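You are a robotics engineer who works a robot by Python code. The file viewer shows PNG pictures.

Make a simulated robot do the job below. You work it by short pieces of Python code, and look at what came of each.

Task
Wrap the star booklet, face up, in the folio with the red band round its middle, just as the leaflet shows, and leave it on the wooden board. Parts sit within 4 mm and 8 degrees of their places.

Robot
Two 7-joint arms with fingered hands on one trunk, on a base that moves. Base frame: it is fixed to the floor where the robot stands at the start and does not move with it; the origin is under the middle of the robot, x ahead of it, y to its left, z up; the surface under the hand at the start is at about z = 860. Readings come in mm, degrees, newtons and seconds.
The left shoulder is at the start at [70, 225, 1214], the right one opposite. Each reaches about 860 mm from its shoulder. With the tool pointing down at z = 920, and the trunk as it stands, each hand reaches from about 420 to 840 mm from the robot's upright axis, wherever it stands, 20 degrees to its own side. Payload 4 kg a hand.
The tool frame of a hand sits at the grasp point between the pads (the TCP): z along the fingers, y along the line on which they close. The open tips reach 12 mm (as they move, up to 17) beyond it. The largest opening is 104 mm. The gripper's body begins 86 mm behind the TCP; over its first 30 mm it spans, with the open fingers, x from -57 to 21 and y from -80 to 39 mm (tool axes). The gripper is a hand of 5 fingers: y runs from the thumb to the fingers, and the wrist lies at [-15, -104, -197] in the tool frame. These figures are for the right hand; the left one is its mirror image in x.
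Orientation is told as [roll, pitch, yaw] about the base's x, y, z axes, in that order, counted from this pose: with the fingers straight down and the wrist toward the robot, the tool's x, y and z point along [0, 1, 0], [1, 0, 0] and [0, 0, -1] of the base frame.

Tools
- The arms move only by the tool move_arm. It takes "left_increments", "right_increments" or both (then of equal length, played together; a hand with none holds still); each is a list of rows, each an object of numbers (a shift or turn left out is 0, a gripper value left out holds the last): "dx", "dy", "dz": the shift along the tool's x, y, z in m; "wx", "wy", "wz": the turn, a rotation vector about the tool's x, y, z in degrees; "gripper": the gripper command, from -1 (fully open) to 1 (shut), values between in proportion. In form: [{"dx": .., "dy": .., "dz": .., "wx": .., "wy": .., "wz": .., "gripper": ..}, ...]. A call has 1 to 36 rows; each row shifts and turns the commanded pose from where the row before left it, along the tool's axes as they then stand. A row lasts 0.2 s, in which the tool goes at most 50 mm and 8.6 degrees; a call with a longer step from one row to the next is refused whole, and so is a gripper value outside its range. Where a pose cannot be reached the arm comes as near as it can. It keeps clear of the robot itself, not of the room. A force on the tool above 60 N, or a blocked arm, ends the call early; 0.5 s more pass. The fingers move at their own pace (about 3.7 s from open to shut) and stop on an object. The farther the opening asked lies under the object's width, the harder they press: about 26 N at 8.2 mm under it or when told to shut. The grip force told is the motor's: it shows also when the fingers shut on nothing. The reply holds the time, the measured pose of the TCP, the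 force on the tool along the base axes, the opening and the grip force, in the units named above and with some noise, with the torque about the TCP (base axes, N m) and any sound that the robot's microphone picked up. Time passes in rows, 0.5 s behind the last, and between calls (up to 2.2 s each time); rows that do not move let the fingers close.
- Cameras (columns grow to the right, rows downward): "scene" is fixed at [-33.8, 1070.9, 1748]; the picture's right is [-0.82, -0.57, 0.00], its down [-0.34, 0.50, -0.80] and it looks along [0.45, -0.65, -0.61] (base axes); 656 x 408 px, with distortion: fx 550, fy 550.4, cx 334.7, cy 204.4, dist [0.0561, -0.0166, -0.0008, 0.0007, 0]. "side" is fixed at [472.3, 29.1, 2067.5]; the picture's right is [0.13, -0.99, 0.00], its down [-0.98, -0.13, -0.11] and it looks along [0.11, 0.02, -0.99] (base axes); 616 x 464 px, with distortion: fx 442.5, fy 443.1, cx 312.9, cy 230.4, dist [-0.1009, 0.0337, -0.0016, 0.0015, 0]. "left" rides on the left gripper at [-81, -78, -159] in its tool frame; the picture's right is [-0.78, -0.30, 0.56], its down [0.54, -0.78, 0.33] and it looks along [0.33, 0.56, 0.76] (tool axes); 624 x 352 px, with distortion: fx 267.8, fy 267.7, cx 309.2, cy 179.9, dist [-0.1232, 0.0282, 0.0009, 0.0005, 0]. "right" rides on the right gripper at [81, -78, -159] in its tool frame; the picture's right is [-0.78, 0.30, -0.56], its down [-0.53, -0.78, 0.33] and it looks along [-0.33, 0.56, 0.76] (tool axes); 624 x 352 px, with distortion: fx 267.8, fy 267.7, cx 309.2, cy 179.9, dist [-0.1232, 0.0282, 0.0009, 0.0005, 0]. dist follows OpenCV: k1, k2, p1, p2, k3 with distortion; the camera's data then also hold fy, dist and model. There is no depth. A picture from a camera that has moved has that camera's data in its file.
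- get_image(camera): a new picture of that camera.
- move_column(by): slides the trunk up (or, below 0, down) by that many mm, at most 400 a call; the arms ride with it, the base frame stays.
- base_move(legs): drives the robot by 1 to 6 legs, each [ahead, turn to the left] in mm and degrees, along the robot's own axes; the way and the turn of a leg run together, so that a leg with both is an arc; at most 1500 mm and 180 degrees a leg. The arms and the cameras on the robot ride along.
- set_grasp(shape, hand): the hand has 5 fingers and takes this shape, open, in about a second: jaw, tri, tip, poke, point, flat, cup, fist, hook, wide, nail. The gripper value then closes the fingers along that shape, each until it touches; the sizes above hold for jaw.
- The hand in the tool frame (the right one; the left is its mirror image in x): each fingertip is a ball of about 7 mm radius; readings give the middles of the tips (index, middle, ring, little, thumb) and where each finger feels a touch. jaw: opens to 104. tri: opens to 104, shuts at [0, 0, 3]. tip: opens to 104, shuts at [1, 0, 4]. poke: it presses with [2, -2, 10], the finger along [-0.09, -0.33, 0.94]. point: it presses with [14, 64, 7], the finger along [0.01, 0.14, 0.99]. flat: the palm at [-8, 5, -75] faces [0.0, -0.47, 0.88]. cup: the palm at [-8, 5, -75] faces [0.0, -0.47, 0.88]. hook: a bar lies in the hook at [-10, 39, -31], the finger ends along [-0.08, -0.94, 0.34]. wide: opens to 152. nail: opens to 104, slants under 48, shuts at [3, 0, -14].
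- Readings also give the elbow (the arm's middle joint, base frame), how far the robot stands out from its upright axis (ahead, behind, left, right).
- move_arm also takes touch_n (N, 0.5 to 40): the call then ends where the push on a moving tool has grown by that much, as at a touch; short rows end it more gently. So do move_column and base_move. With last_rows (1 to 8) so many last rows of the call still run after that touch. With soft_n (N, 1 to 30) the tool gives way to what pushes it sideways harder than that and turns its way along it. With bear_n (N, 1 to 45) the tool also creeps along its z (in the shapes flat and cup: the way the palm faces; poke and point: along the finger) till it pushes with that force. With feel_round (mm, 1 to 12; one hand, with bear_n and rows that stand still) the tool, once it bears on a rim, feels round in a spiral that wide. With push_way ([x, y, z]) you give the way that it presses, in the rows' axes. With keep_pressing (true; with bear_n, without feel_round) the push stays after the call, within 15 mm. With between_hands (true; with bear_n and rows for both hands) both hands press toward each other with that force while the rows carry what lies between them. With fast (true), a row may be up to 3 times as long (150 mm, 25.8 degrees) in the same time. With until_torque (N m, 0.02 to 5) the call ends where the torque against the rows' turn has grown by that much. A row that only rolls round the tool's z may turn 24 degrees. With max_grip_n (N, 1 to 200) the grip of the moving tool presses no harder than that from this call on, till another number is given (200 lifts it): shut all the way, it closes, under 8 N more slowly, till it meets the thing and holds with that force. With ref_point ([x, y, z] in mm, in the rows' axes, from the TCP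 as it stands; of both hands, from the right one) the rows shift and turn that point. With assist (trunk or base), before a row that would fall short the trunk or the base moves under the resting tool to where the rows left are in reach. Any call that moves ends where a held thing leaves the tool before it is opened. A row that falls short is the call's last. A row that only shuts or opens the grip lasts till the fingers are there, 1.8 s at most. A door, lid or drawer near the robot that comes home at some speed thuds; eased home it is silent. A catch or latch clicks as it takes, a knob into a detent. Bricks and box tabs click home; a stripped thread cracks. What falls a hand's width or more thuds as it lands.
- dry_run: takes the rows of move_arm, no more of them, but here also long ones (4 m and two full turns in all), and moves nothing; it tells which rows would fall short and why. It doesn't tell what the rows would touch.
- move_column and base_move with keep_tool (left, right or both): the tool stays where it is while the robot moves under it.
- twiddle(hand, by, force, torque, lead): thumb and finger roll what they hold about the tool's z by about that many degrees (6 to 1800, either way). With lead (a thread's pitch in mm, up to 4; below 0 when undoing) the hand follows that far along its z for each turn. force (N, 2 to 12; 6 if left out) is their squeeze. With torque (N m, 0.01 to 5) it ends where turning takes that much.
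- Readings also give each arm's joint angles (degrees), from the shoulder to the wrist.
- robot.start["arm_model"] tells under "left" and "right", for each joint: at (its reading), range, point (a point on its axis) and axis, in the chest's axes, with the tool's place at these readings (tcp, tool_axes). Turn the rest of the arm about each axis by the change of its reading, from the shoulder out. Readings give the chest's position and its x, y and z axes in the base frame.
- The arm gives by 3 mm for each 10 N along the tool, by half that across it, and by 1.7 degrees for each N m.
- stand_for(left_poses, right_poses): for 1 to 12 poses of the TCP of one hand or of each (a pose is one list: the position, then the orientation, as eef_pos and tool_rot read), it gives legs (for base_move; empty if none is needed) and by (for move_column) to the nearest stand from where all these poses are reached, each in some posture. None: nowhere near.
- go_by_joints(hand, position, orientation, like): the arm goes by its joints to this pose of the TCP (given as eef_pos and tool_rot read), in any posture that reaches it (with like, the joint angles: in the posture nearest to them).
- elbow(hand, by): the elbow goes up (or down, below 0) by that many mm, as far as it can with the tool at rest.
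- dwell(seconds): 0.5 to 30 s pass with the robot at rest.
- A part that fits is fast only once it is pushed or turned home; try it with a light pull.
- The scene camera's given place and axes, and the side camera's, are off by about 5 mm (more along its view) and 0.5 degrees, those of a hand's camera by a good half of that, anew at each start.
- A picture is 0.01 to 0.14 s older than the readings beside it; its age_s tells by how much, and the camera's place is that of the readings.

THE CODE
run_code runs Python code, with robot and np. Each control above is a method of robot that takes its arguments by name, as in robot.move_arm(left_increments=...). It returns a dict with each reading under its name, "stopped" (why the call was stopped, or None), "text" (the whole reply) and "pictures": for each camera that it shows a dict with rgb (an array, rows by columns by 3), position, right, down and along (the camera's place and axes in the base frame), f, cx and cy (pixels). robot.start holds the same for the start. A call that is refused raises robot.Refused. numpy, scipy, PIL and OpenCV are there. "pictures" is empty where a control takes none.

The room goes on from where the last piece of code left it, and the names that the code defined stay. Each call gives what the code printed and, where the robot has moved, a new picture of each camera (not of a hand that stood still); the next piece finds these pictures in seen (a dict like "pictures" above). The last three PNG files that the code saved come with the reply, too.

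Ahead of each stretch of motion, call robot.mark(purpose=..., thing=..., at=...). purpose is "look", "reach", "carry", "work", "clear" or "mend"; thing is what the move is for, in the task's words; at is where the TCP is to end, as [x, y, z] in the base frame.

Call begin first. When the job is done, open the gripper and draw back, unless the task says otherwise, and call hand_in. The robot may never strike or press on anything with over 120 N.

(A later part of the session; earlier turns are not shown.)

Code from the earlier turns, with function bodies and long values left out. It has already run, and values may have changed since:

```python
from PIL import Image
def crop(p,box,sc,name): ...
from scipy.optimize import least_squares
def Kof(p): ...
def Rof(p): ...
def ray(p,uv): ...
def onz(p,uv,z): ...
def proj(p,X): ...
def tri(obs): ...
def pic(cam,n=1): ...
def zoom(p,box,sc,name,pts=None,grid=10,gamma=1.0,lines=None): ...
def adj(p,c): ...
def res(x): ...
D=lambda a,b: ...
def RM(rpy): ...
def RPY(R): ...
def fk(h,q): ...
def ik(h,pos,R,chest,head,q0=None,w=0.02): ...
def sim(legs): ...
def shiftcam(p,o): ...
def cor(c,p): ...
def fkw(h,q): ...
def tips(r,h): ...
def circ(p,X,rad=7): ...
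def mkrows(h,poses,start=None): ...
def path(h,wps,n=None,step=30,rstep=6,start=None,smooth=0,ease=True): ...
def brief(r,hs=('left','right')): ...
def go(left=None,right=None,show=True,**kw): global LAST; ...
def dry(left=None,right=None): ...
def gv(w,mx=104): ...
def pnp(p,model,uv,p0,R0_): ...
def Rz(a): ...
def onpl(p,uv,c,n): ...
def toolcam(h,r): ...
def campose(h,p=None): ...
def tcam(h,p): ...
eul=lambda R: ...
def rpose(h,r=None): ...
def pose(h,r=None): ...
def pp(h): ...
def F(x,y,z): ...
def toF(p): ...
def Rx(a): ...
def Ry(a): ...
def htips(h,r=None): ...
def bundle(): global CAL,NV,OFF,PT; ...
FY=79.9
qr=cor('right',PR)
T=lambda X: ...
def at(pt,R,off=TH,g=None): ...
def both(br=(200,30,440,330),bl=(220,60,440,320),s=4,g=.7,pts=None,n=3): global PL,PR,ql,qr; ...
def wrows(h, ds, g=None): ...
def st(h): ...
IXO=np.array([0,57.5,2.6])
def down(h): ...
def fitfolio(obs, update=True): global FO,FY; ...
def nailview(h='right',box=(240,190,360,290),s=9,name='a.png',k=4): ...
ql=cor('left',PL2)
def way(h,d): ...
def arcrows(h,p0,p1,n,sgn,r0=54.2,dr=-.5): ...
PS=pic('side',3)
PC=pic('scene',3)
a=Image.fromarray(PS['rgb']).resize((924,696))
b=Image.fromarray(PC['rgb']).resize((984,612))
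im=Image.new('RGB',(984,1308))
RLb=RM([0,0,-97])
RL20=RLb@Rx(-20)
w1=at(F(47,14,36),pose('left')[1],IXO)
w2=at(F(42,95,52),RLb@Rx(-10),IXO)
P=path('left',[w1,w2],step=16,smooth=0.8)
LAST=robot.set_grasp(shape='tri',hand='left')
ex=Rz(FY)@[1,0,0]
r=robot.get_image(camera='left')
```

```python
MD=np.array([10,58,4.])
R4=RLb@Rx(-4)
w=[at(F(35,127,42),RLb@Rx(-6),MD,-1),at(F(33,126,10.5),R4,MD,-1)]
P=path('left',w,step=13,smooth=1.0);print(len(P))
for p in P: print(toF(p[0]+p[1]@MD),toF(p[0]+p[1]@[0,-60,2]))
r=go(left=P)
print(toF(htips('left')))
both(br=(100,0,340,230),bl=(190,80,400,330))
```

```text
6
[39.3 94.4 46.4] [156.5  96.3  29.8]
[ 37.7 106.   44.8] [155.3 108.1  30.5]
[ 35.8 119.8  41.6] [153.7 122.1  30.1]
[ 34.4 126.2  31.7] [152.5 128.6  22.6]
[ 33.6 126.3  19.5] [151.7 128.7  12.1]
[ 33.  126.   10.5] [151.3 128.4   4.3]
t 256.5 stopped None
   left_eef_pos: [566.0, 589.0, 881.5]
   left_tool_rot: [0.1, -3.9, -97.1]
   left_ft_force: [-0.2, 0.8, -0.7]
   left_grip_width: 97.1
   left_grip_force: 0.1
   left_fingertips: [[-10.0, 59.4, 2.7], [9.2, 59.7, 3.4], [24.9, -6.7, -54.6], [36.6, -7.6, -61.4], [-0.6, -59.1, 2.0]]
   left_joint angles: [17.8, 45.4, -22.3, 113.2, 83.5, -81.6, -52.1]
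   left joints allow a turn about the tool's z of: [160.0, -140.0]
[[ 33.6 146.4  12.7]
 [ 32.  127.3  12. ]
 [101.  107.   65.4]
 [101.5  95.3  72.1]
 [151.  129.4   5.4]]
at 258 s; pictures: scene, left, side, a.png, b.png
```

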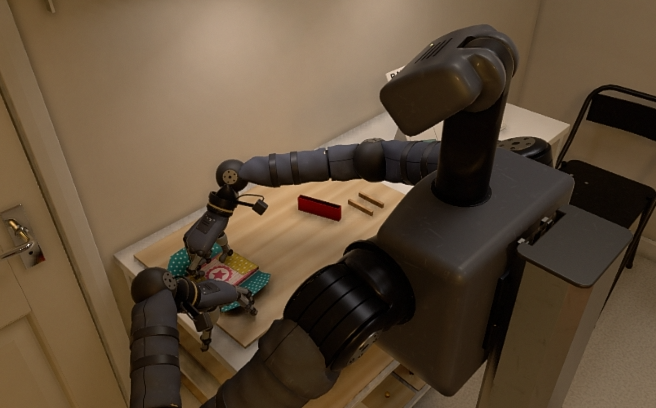

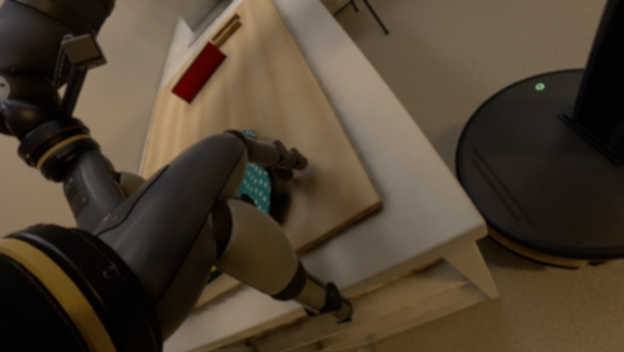

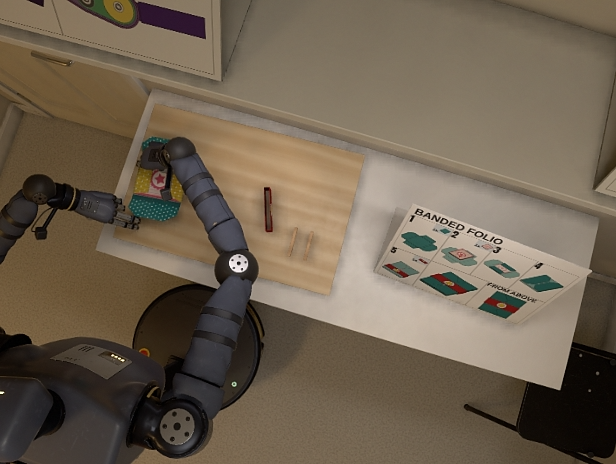

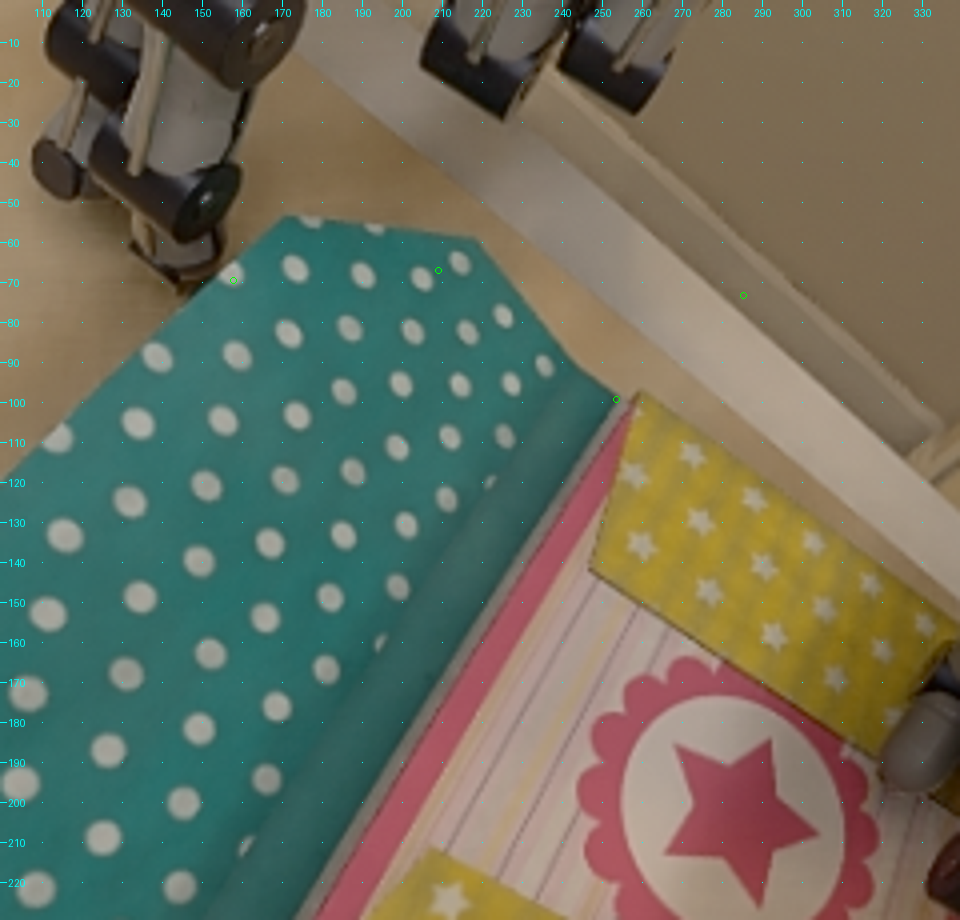

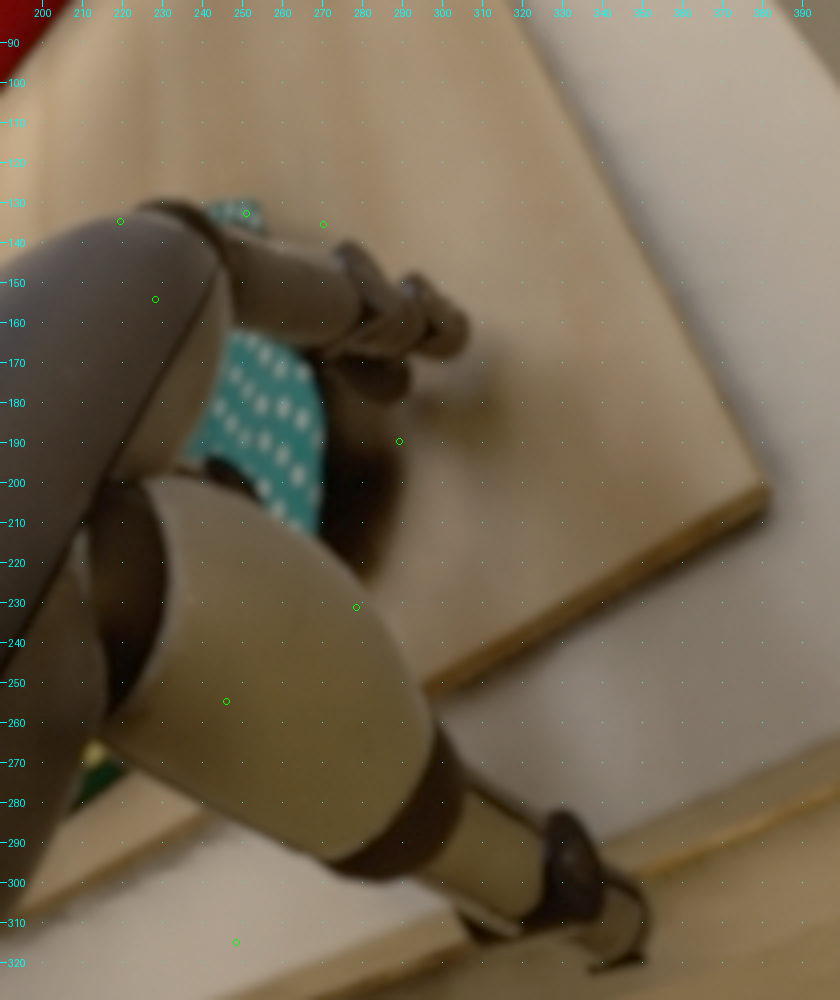

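```python
MD=np.array([9.2,59.7,3.4]);IXT=np.array([-10,59.4,2.7])
pts=[(32,121,11,4),(32,116,17.5,4),(32,111,23.5,4.5),(32.5,105,27.5,5),(34,96,29,7),(37,86,29,10),(40,77,29,13),(41,70,30,15),(41,63,33,16),(41,56,35,17)]
P=[at(F(x,y,z),RLb@Rx(-t),MD) for x,y,z,t in pts]
robot.mark(purpose='work',thing='near long flap of the folio',at=at(F(42,22,17),RL20,MD)[0].tolist())
r=go(left=P)
print(toF(htips('left')));st('left')
both(br=(60,0,340,290),bl=(190,80,400,330))
PC=pic('scene',3);qc=cor('scene',PC);zoom(qc,(150,220,290,340),7,'c.png',gamma=.7)
```

```text
t 260.4 stopped None
   left_eef_pos: [636.1, 591.9, 888.2]
   left_tool_rot: [0.1, -17.2, -97.3]
   left_ft_force: [-1.1, 0.8, -0.1]
   left_grip_width: 97.0
   left_grip_force: 0.0
   left_fingertips: [[-10.0, 59.4, 2.7], [9.2, 59.7, 3.4], [24.9, -6.7, -54.6], [36.6, -7.6, -61.4], [-0.6, -59.1, 2.0]]
   left_touch: [-, [13.6, 58.1, 6.6], -, -, -]
   left_joint angles: [24.2, 39.7, -18.6, 93.0, 95.4, -83.6, -67.9]
   left joints allow a turn about the tool's z of: [130.0, -140.0]
[[ 41.   74.5  34.4]
 [ 39.2  55.4  33.8]
 [118.5  34.1  69.7]
 [120.5  22.3  75.9]
 [153.5  57.2   0.1]]
left TCP [97.8 61.  19.8] index [42.3 76.5 35.2] thumb [154.9  59.4   0.9]
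  touch [None, array([40.8, 52.9, 31.1]), None, None, None]
at 263 s; pictures: scene, left, side, a.png, b.png, c.png
```

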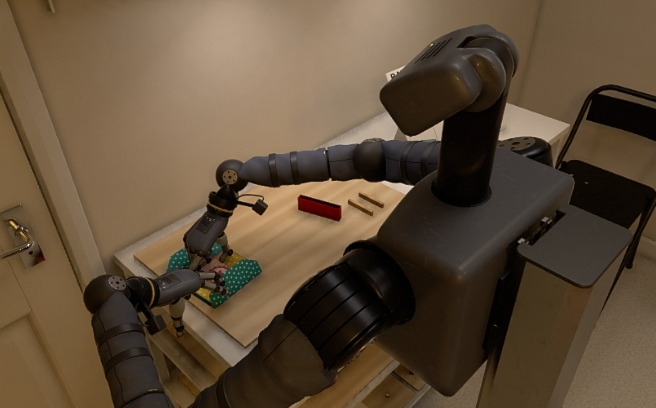

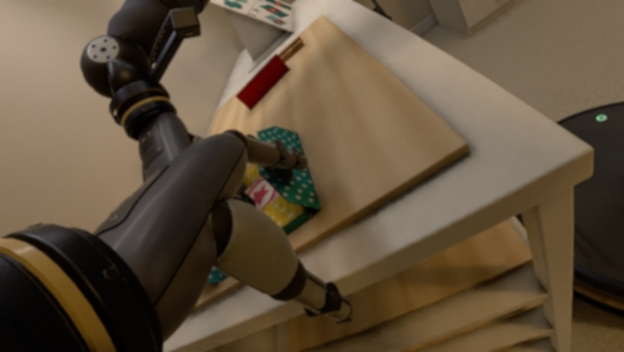

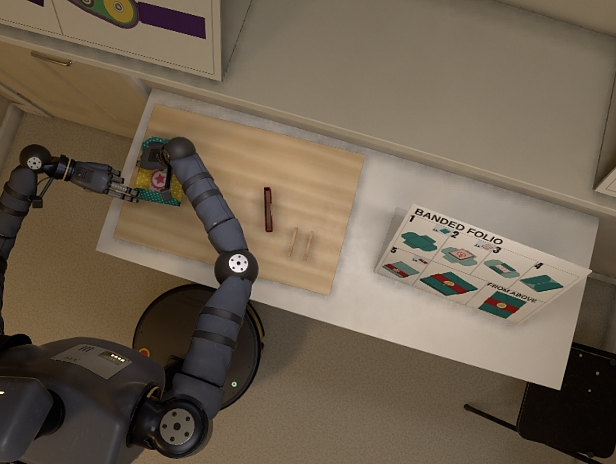

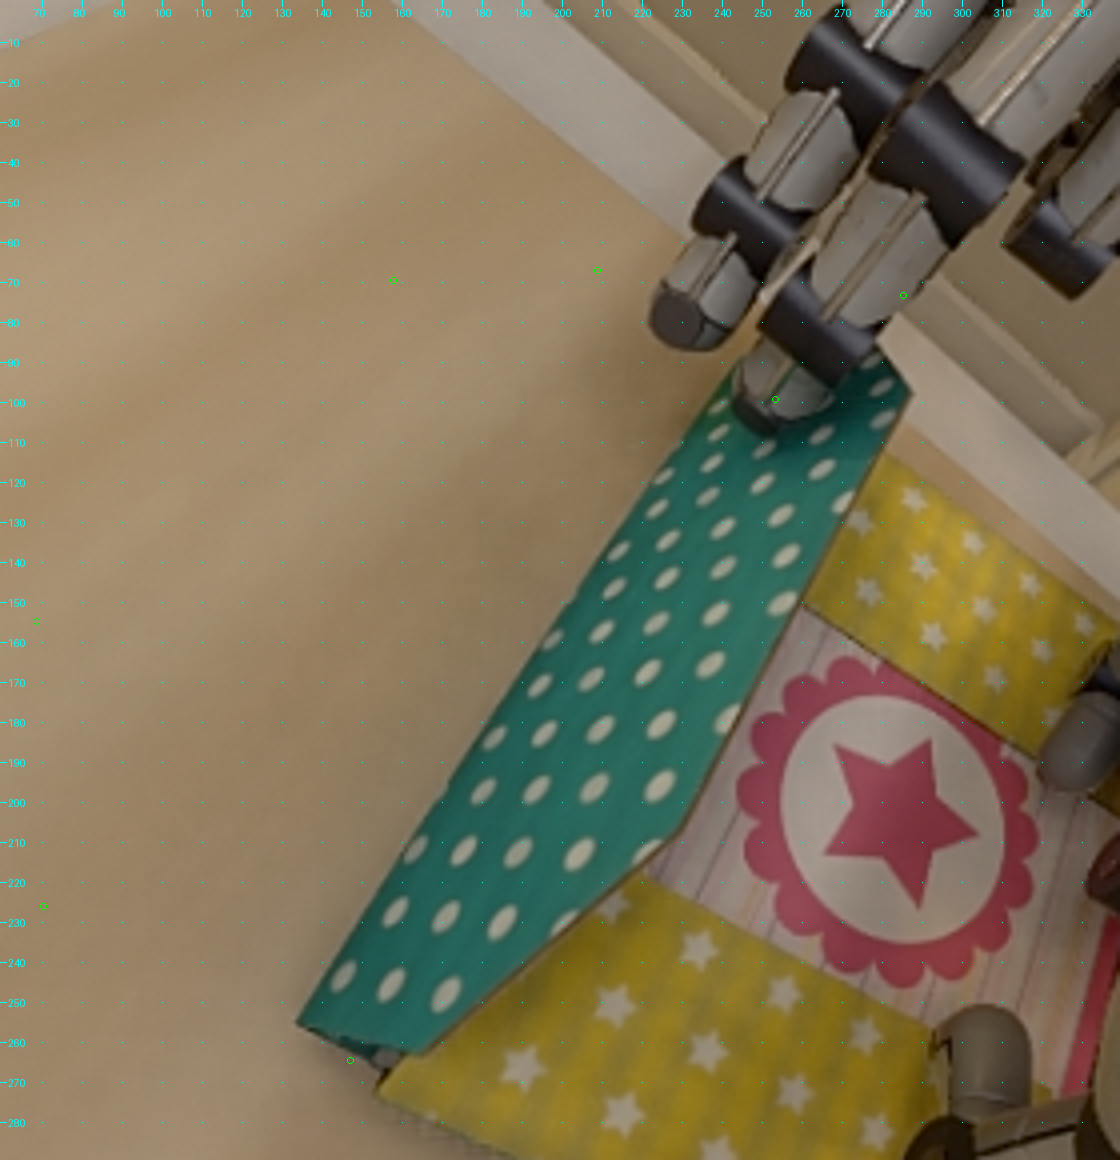

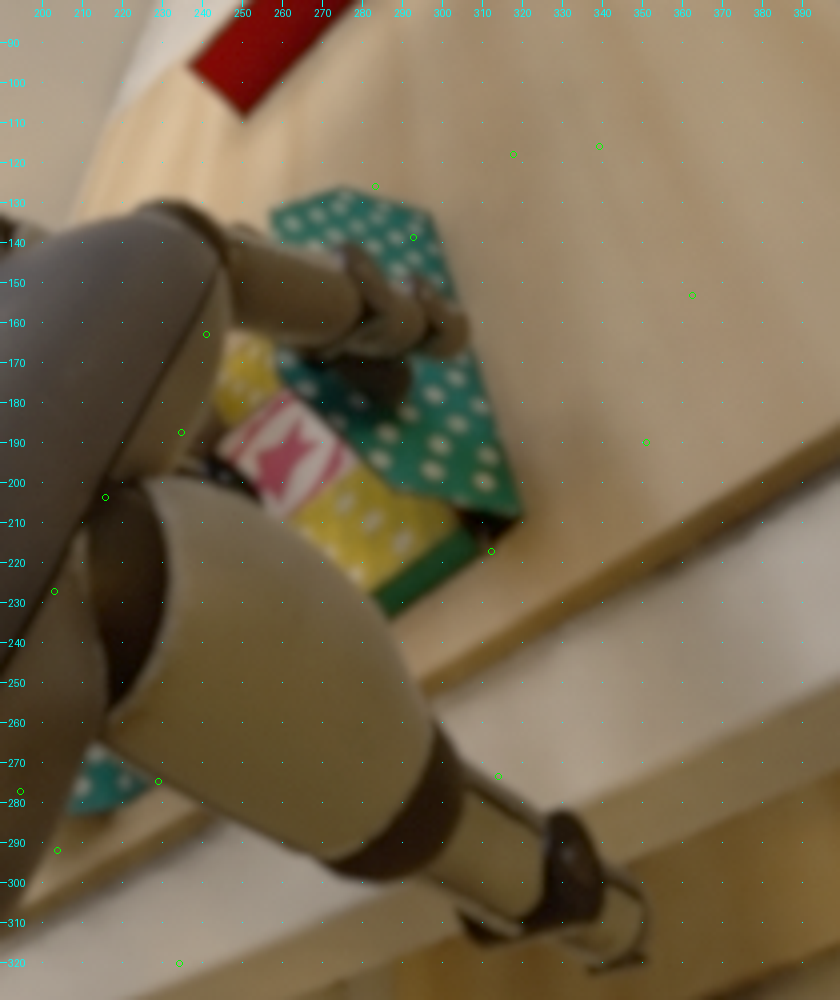

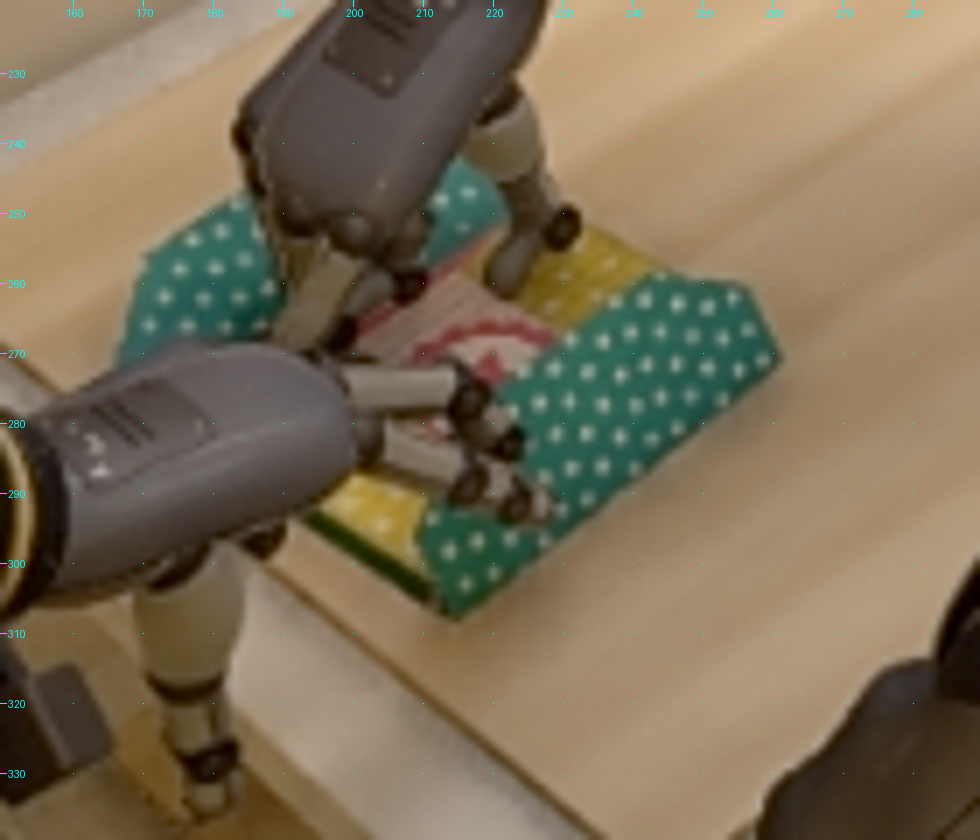

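```python
for nm,q,uv,x in [('ohR',qr,(133.5,255.5),-70),('n4',qr,(166,262.5),-70),('n3',qr,(229.5,208),-40),('n2',qr,(287,98),40),('bNR',qr,(152,265),-70),('ohL',ql,(320,208.5),70),('bNL',ql,(311,215),70),('n1',ql,(287,201.5),70),('ohR',ql,(297,132.5),-70),('n4',ql,(275,126.5),-70),('n3',ql,(257,132.5),-40)]:
    print(nm,toF(onpl(q,uv,F(x,0,0),ex)))
def tealpt(x,s,t1,ph,sg=1):
    t1,ph=np.radians([t1,ph]);return np.array([x,sg*(54.4+10.6*np.cos(t1)+s*np.cos(ph)),10.6*np.sin(t1)+s*np.sin(ph)])
def fitteal(obs,sg=1,x0=(40,130)):
    cams=[];[cams.append(o[0]) for o in obs if not any(o[0] is c for c in cams)]
    def f(v):
        out=[]
        for q,(x,s),uv in obs:
            i=[k for k,c in enumerate(cams) if c is q][0];d=v[2+3*i:5+3*i]
            p=np.array([x,sg*54.4,0]) if s is None else tealpt(x,s,v[0],v[1],sg)
            out+=list((proj(q,F(*(p+d)))[0]-uv)/.6)
        return np.r_[out,v[2:]/1.3]
    s=least_squares(f,list(x0)+[0]*3*len(cams));print('spine,flap',s.x[:2],'offs',s.x[2:],'res',np.abs(s.fun).max().round(1));return s.x
_=fitteal([(qr,(-70,0),(133.5,255.5)),(qr,(-70,30.7),(166,262.5)),(qr,(-40,54.2),(229.5,208)),(qr,(40,54.2),(287,98)),(qr,(-70,None),(152,265)),(qr,(70,None),(255,99)),(ql,(70,0),(320,208.5)),(ql,(70,None),(311,215)),(ql,(70,30.7),(287,201.5)),(ql,(-70,0),(297,132.5)),(ql,(-70,30.7),(275,126.5)),(ql,(-40,54.2),(257,132.5))])
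zoom(ql,(270,180,340,240),14,'a.png',gamma=.55);zoom(qr,(115,230,195,295),13,'b.png',gamma=.55)
```

```text
ohR [-70.   62.3  11.1]
n4 [-70.   49.2  42.4]
n3 [-40.   38.3  52.4]
n2 [40.  39.3 50.4]
bNR [-70.   52.4   9.2]
ohL [70.  65.3  3.2]
bNL [70.  55.2  3.1]
n1 [70.  51.8 29.9]
ohR [-70.   64.    3.1]
n4 [-70.   50.   28.4]
n3 [-40.   39.4  49. ]
spine,flap [  4.2 117.4] offs [ 1.2 -2.   0.4 -2.4 -0.9  0.1] res 2.6
at 263 s; pictures: a.png, b.png
```

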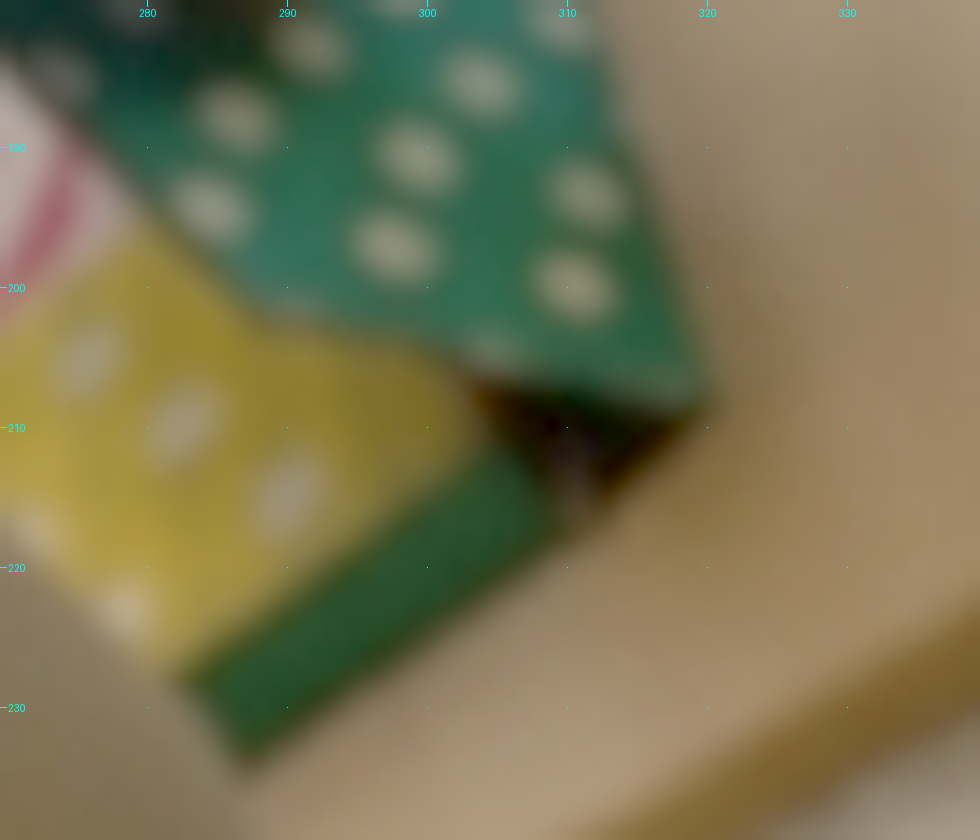

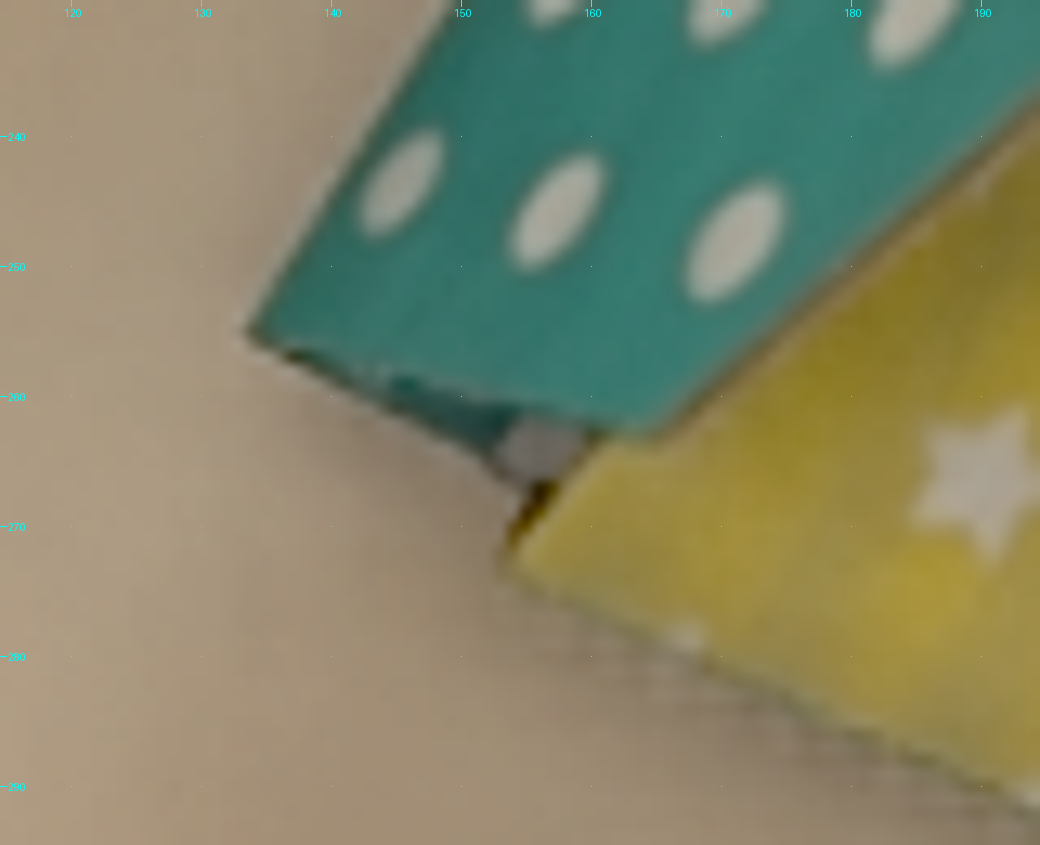

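```python
pts=[(39,49,35.5,18),(38,42,35,19),(37,36,33.3,20),(36,30.8,30.7,20),(36,26.9,27.7,20),(36,24.3,25.2,20),(36,22.1,22.7,20),(36,20.3,20,20),(36,18.8,17,20)]
P=[at(F(x,y-1,z),RLb@Rx(-t),MD) for x,y,z,t in pts]
rows=mkrows('left',P)+[{'dx':0.}]*3
r=go(left=rows,touch_n=8,show=['left','right'])
print(toF(htips('left')));st('left')
both(br=(100,30,380,320),bl=(220,80,400,300),s=4,pts=[])
```

```text
t 267.8 stopped stopped in row 10 (left hand): the force on the tool changed by as much as was asked; the commanded pose now lies on the row's line, as far along as the tool got
   left_eef_pos: [673.5, 584.7, 875.3]
   left_tool_rot: [0.7, -21.5, -98.0]
   left_ft_force: [-1.9, -0.5, 4.0]
   left_grip_width: 102.3
   left_grip_force: 0.1
   left_fingertips: [[-10.0, 59.4, 2.7], [11.1, 58.6, 3.6], [24.9, -6.7, -54.6], [36.6, -7.6, -61.4], [-0.6, -59.1, 2.0]]
   left_touch: [-, [14.7, 62.2, 11.7], -, -, -]
   left_joint angles: [29.5, 34.8, -19.6, 80.0, 96.8, -85.1, -76.2]
   right_eef_pos: [717.7, 485.4, 871.3]
   right_tool_rot: [-0.4, -0.3, 86.3]
   right_ft_force: [0.2, 0.2, 8.5]
   right_still pressing with: 7
   right_grip_width: 44.4
   right_grip_force: 0.0
   right_fingertips: [[1.1, 29.8, -14.3], [-8.9, -4.1, -46.3], [-25.2, -6.4, -56.5], [-36.0, -8.2, -62.3], [1.1, -30.4, -15.7]]
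   right_touch: [[4.1, 29.1, -6.5], -, -, -, [-2.0, -27.2, -7.3]]
   right_joint angles: [70.2, 1.6, -80.0, 50.6, 99.1, -60.8, -56.8]
   left joints allow a turn about the tool's z of: [110.0, -150.0]
   stopped in row 10 (left hand): the force on the tool changed by as much as was asked; the commanded pose now lies on the row's line, as far along as the tool got
[[ 37.9  36.9  25.6]
 [ 36.7  15.8  24.7]
 [117.5  -4.   55. ]
 [119.9 -15.8  61.1]
 [147.3  18.7 -17.1]]
left TCP [93.2 22.4  6.4] index [37.9 36.9 25.6] thumb [147.3  18.7 -17.1]
  touch [None, array([30.1, 12.6, 18.5]), None, None, None]
at 268 s; pictures: scene, left, side, a.png, b.png
```

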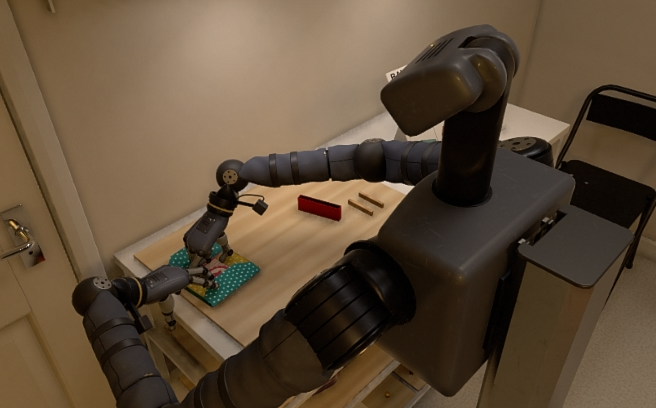

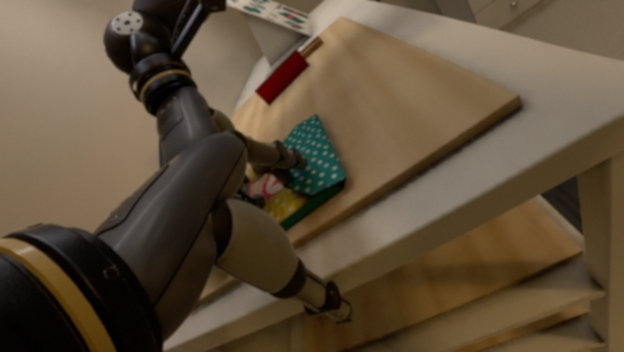

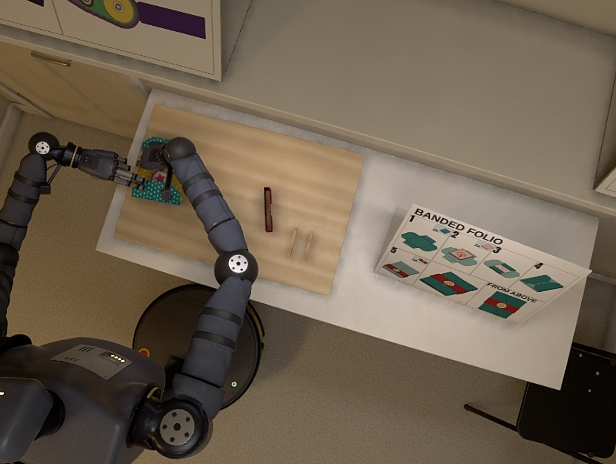

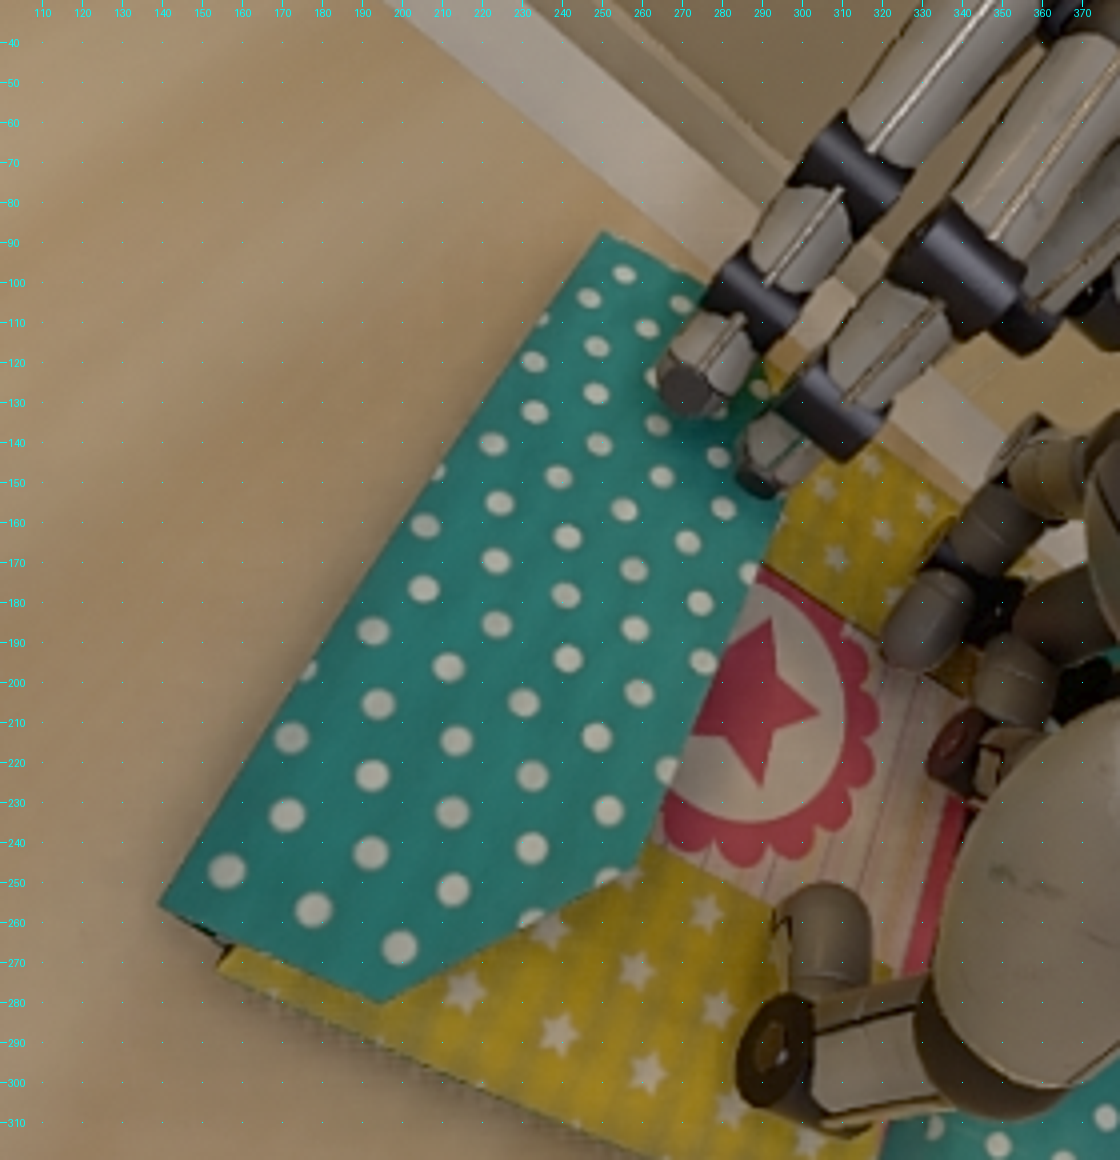

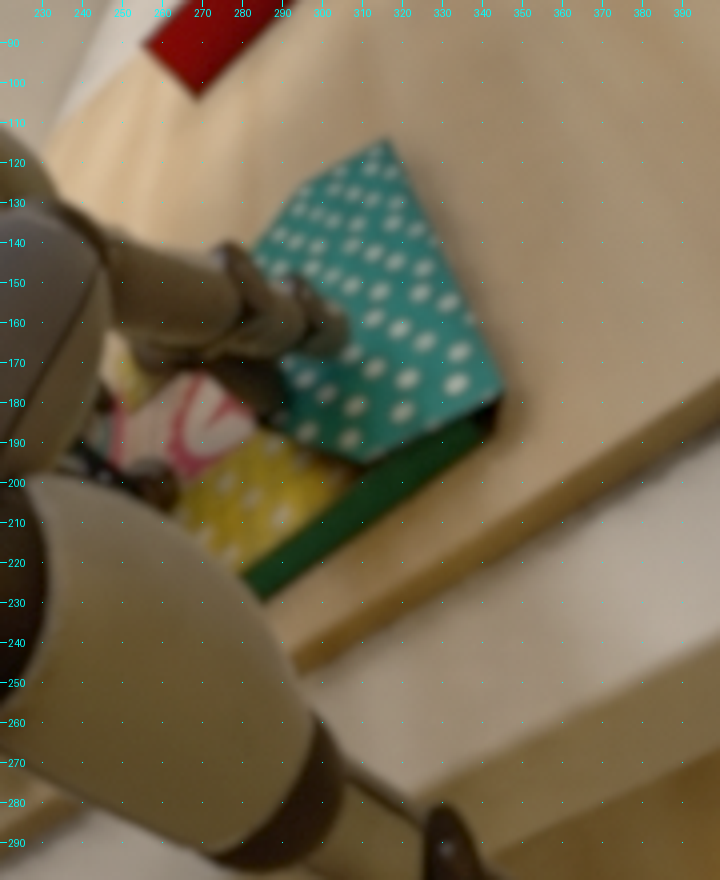

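```python
_=fitteal([(qr,(-70,0),(139,255.5)),(qr,(-70,30.7),(194.5,280)),(qr,(-40,54.2),(259,245)),(qr,(70,0),(250,87)),(qr,(-70,None),(152,265)),(ql,(70,0),(346,177)),(ql,(70,None),(342,188)),(ql,(70,30.7),(311,194.5)),(ql,(-70,0),(316,114)),(ql,(-70,30.7),(296,124.5))])
for nm,q,uv,x in [('ohL',qr,(250,87),70),('ohL',ql,(346,177),70),('bNL',ql,(342,188),70),('n1',ql,(311,194.5),70),('ohR',ql,(316,114),-70),('n4',ql,(296,124.5),-70),('ysp bottom',ql,(285,230.5),70),('ysp top',ql,(279.5,223.5),70)]:
    print(nm,toF(onpl(q,uv,F(x,0,0),ex)))
print(toF(tri([(qr,(250,87)),(ql,(346,177))])[0] if isinstance(tri([(qr,(250,87)),(ql,(346,177))]),tuple) else tri([(qr,(250,87)),(ql,(346,177))])))
zoom(ql,(270,160,360,240),12,'a.png',gamma=.55)
PC=pic('scene',3);qc=cor('scene',PC);zoom(qc,(150,220,290,340),7,'c.png',gamma=.7)
print(LAST['left_ft_torque'])
```

```text
spine,flap [ 37.7 165.9] offs [ 1.2 -2.2  1.  -0.8 -1.4 -0.3] res 2.9
ohL [70.  61.7  8.5]
ohL [70.  61.5  7. ]
bNL [70.  53.2  0.8]
n1 [70.  32.1 13.4]
ohR [-70.   59.3   7.3]
n4 [-70.   32.9  13.5]
ysp bottom [70.  -7.9 -0.2]
ysp top [70.  -5.5  9. ]
[70.9 61.7  7.6]
[-0.2, -0.05, -0.15]
at 268 s; pictures: a.png, c.png
```

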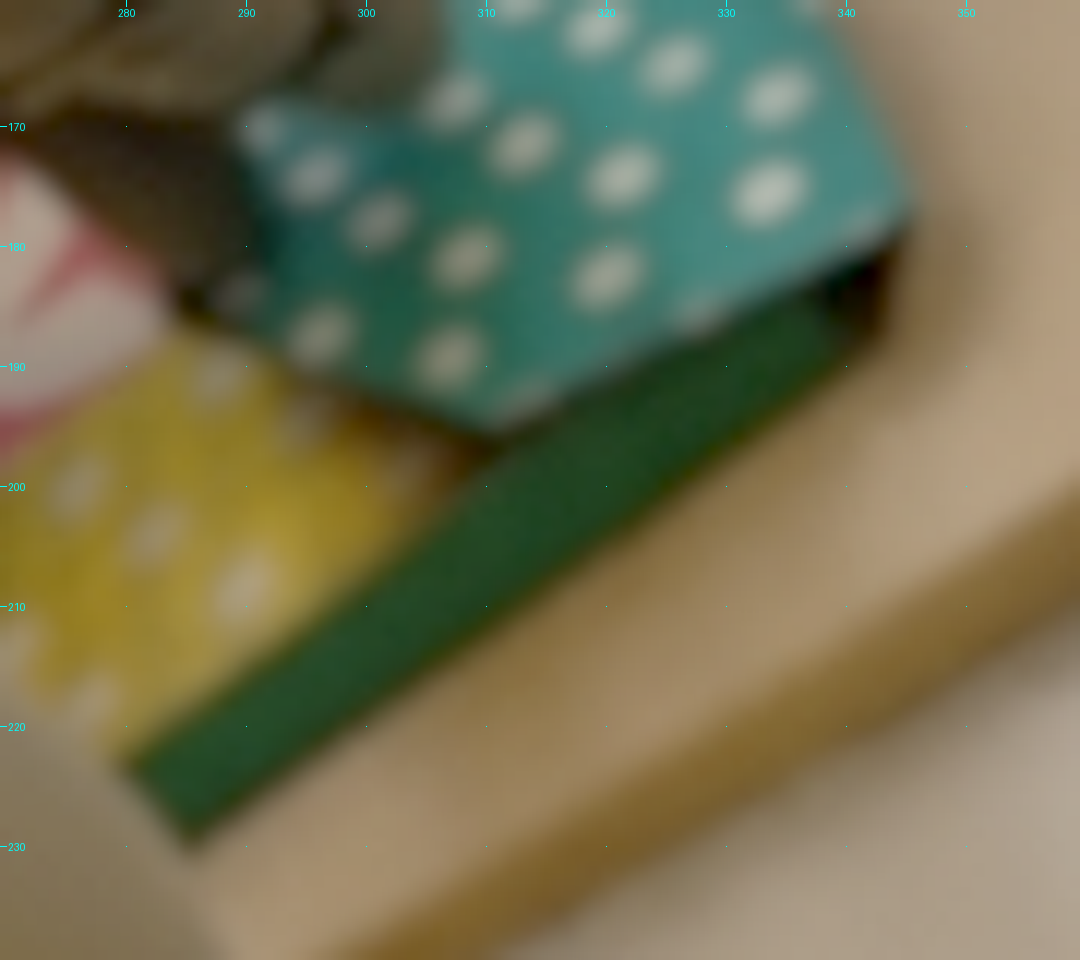

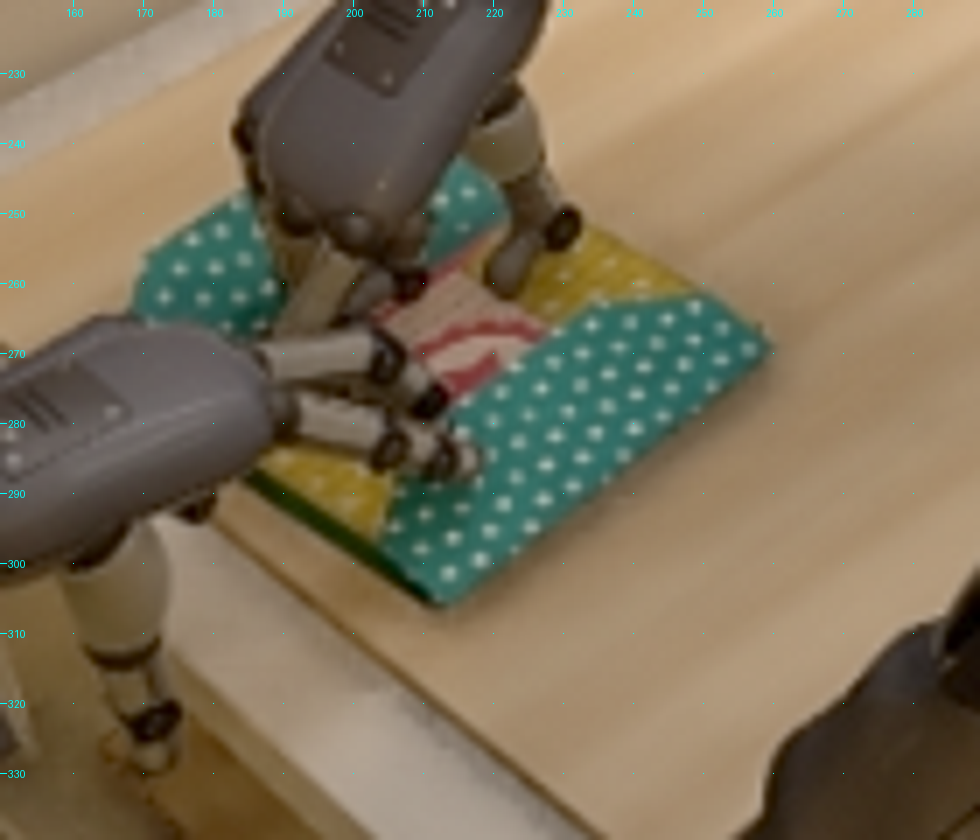

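```python
rows=wrows('left',[[0.3,0.7,-0.5]]*5)+[{'dx':0.}]*6
r=go(left=rows,bear_n=10,push_way=down('left'),keep_pressing=True,show=['left','right'])
print(toF(htips('left')));st('left')
both(br=(100,30,380,320),bl=(220,80,400,300),s=4,pts=[])
```

```text
t 270.3 stopped None
   left_eef_pos: [674.3, 585.6, 871.5]
   left_tool_rot: [0.9, -22.3, -97.4]
   left_ft_force: [2.6, -2.0, 10.3]
   left_mean force: [2.44, -0.93, 9.89]
   left_still pressing with: 10
   left_grip_width: 102.3
   left_grip_force: 0.0
   left_fingertips: [[-10.0, 59.4, 2.7], [7.7, 60.0, 3.7], [24.9, -6.7, -54.6], [36.6, -7.6, -61.4], [-0.6, -59.1, 2.0]]
   left_touch: [-, [12.3, 63.5, 10.4], -, -, -]
   left_joint angles: [28.3, 34.8, -18.9, 80.1, 97.2, -84.2, -76.8]
   right_eef_pos: [717.3, 485.7, 871.5]
   right_tool_rot: [-0.4, -0.3, 86.3]
   right_ft_force: [-0.4, -0.8, 5.5]
   right_mean force: [0.28, 0.37, 6.48]
   right_still pressing with: 7
   right_grip_width: 44.0
   right_grip_force: 0.0
   right_fingertips: [[0.3, 28.5, -14.2], [-8.9, -4.1, -46.3], [-25.2, -6.4, -56.5], [-36.0, -8.2, -62.3], [1.1, -30.4, -15.7]]
   right_touch: [[4.3, 29.4, -7.5], -, -, -, [-3.9, -27.8, -7.4]]
   right_joint angles: [70.2, 1.7, -80.0, 50.8, 99.0, -60.7, -56.6]
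   left joints allow a turn about the tool's z of: [110.0, -150.0]
[[ 38.7  37.   22.2]
 [ 36.6  19.4  21.7]
 [119.2  -2.6  50.7]
 [121.9 -14.4  56.8]
 [147.8  20.2 -21.9]]
left TCP [93.9 23.3  2.4] index [38.7 37.  22.2] thumb [147.8  20.2 -21.9]
  touch [None, array([30.6, 15.1, 16.9]), None, None, None]
at 270 s; pictures: scene, left, side, a.png, b.png
```

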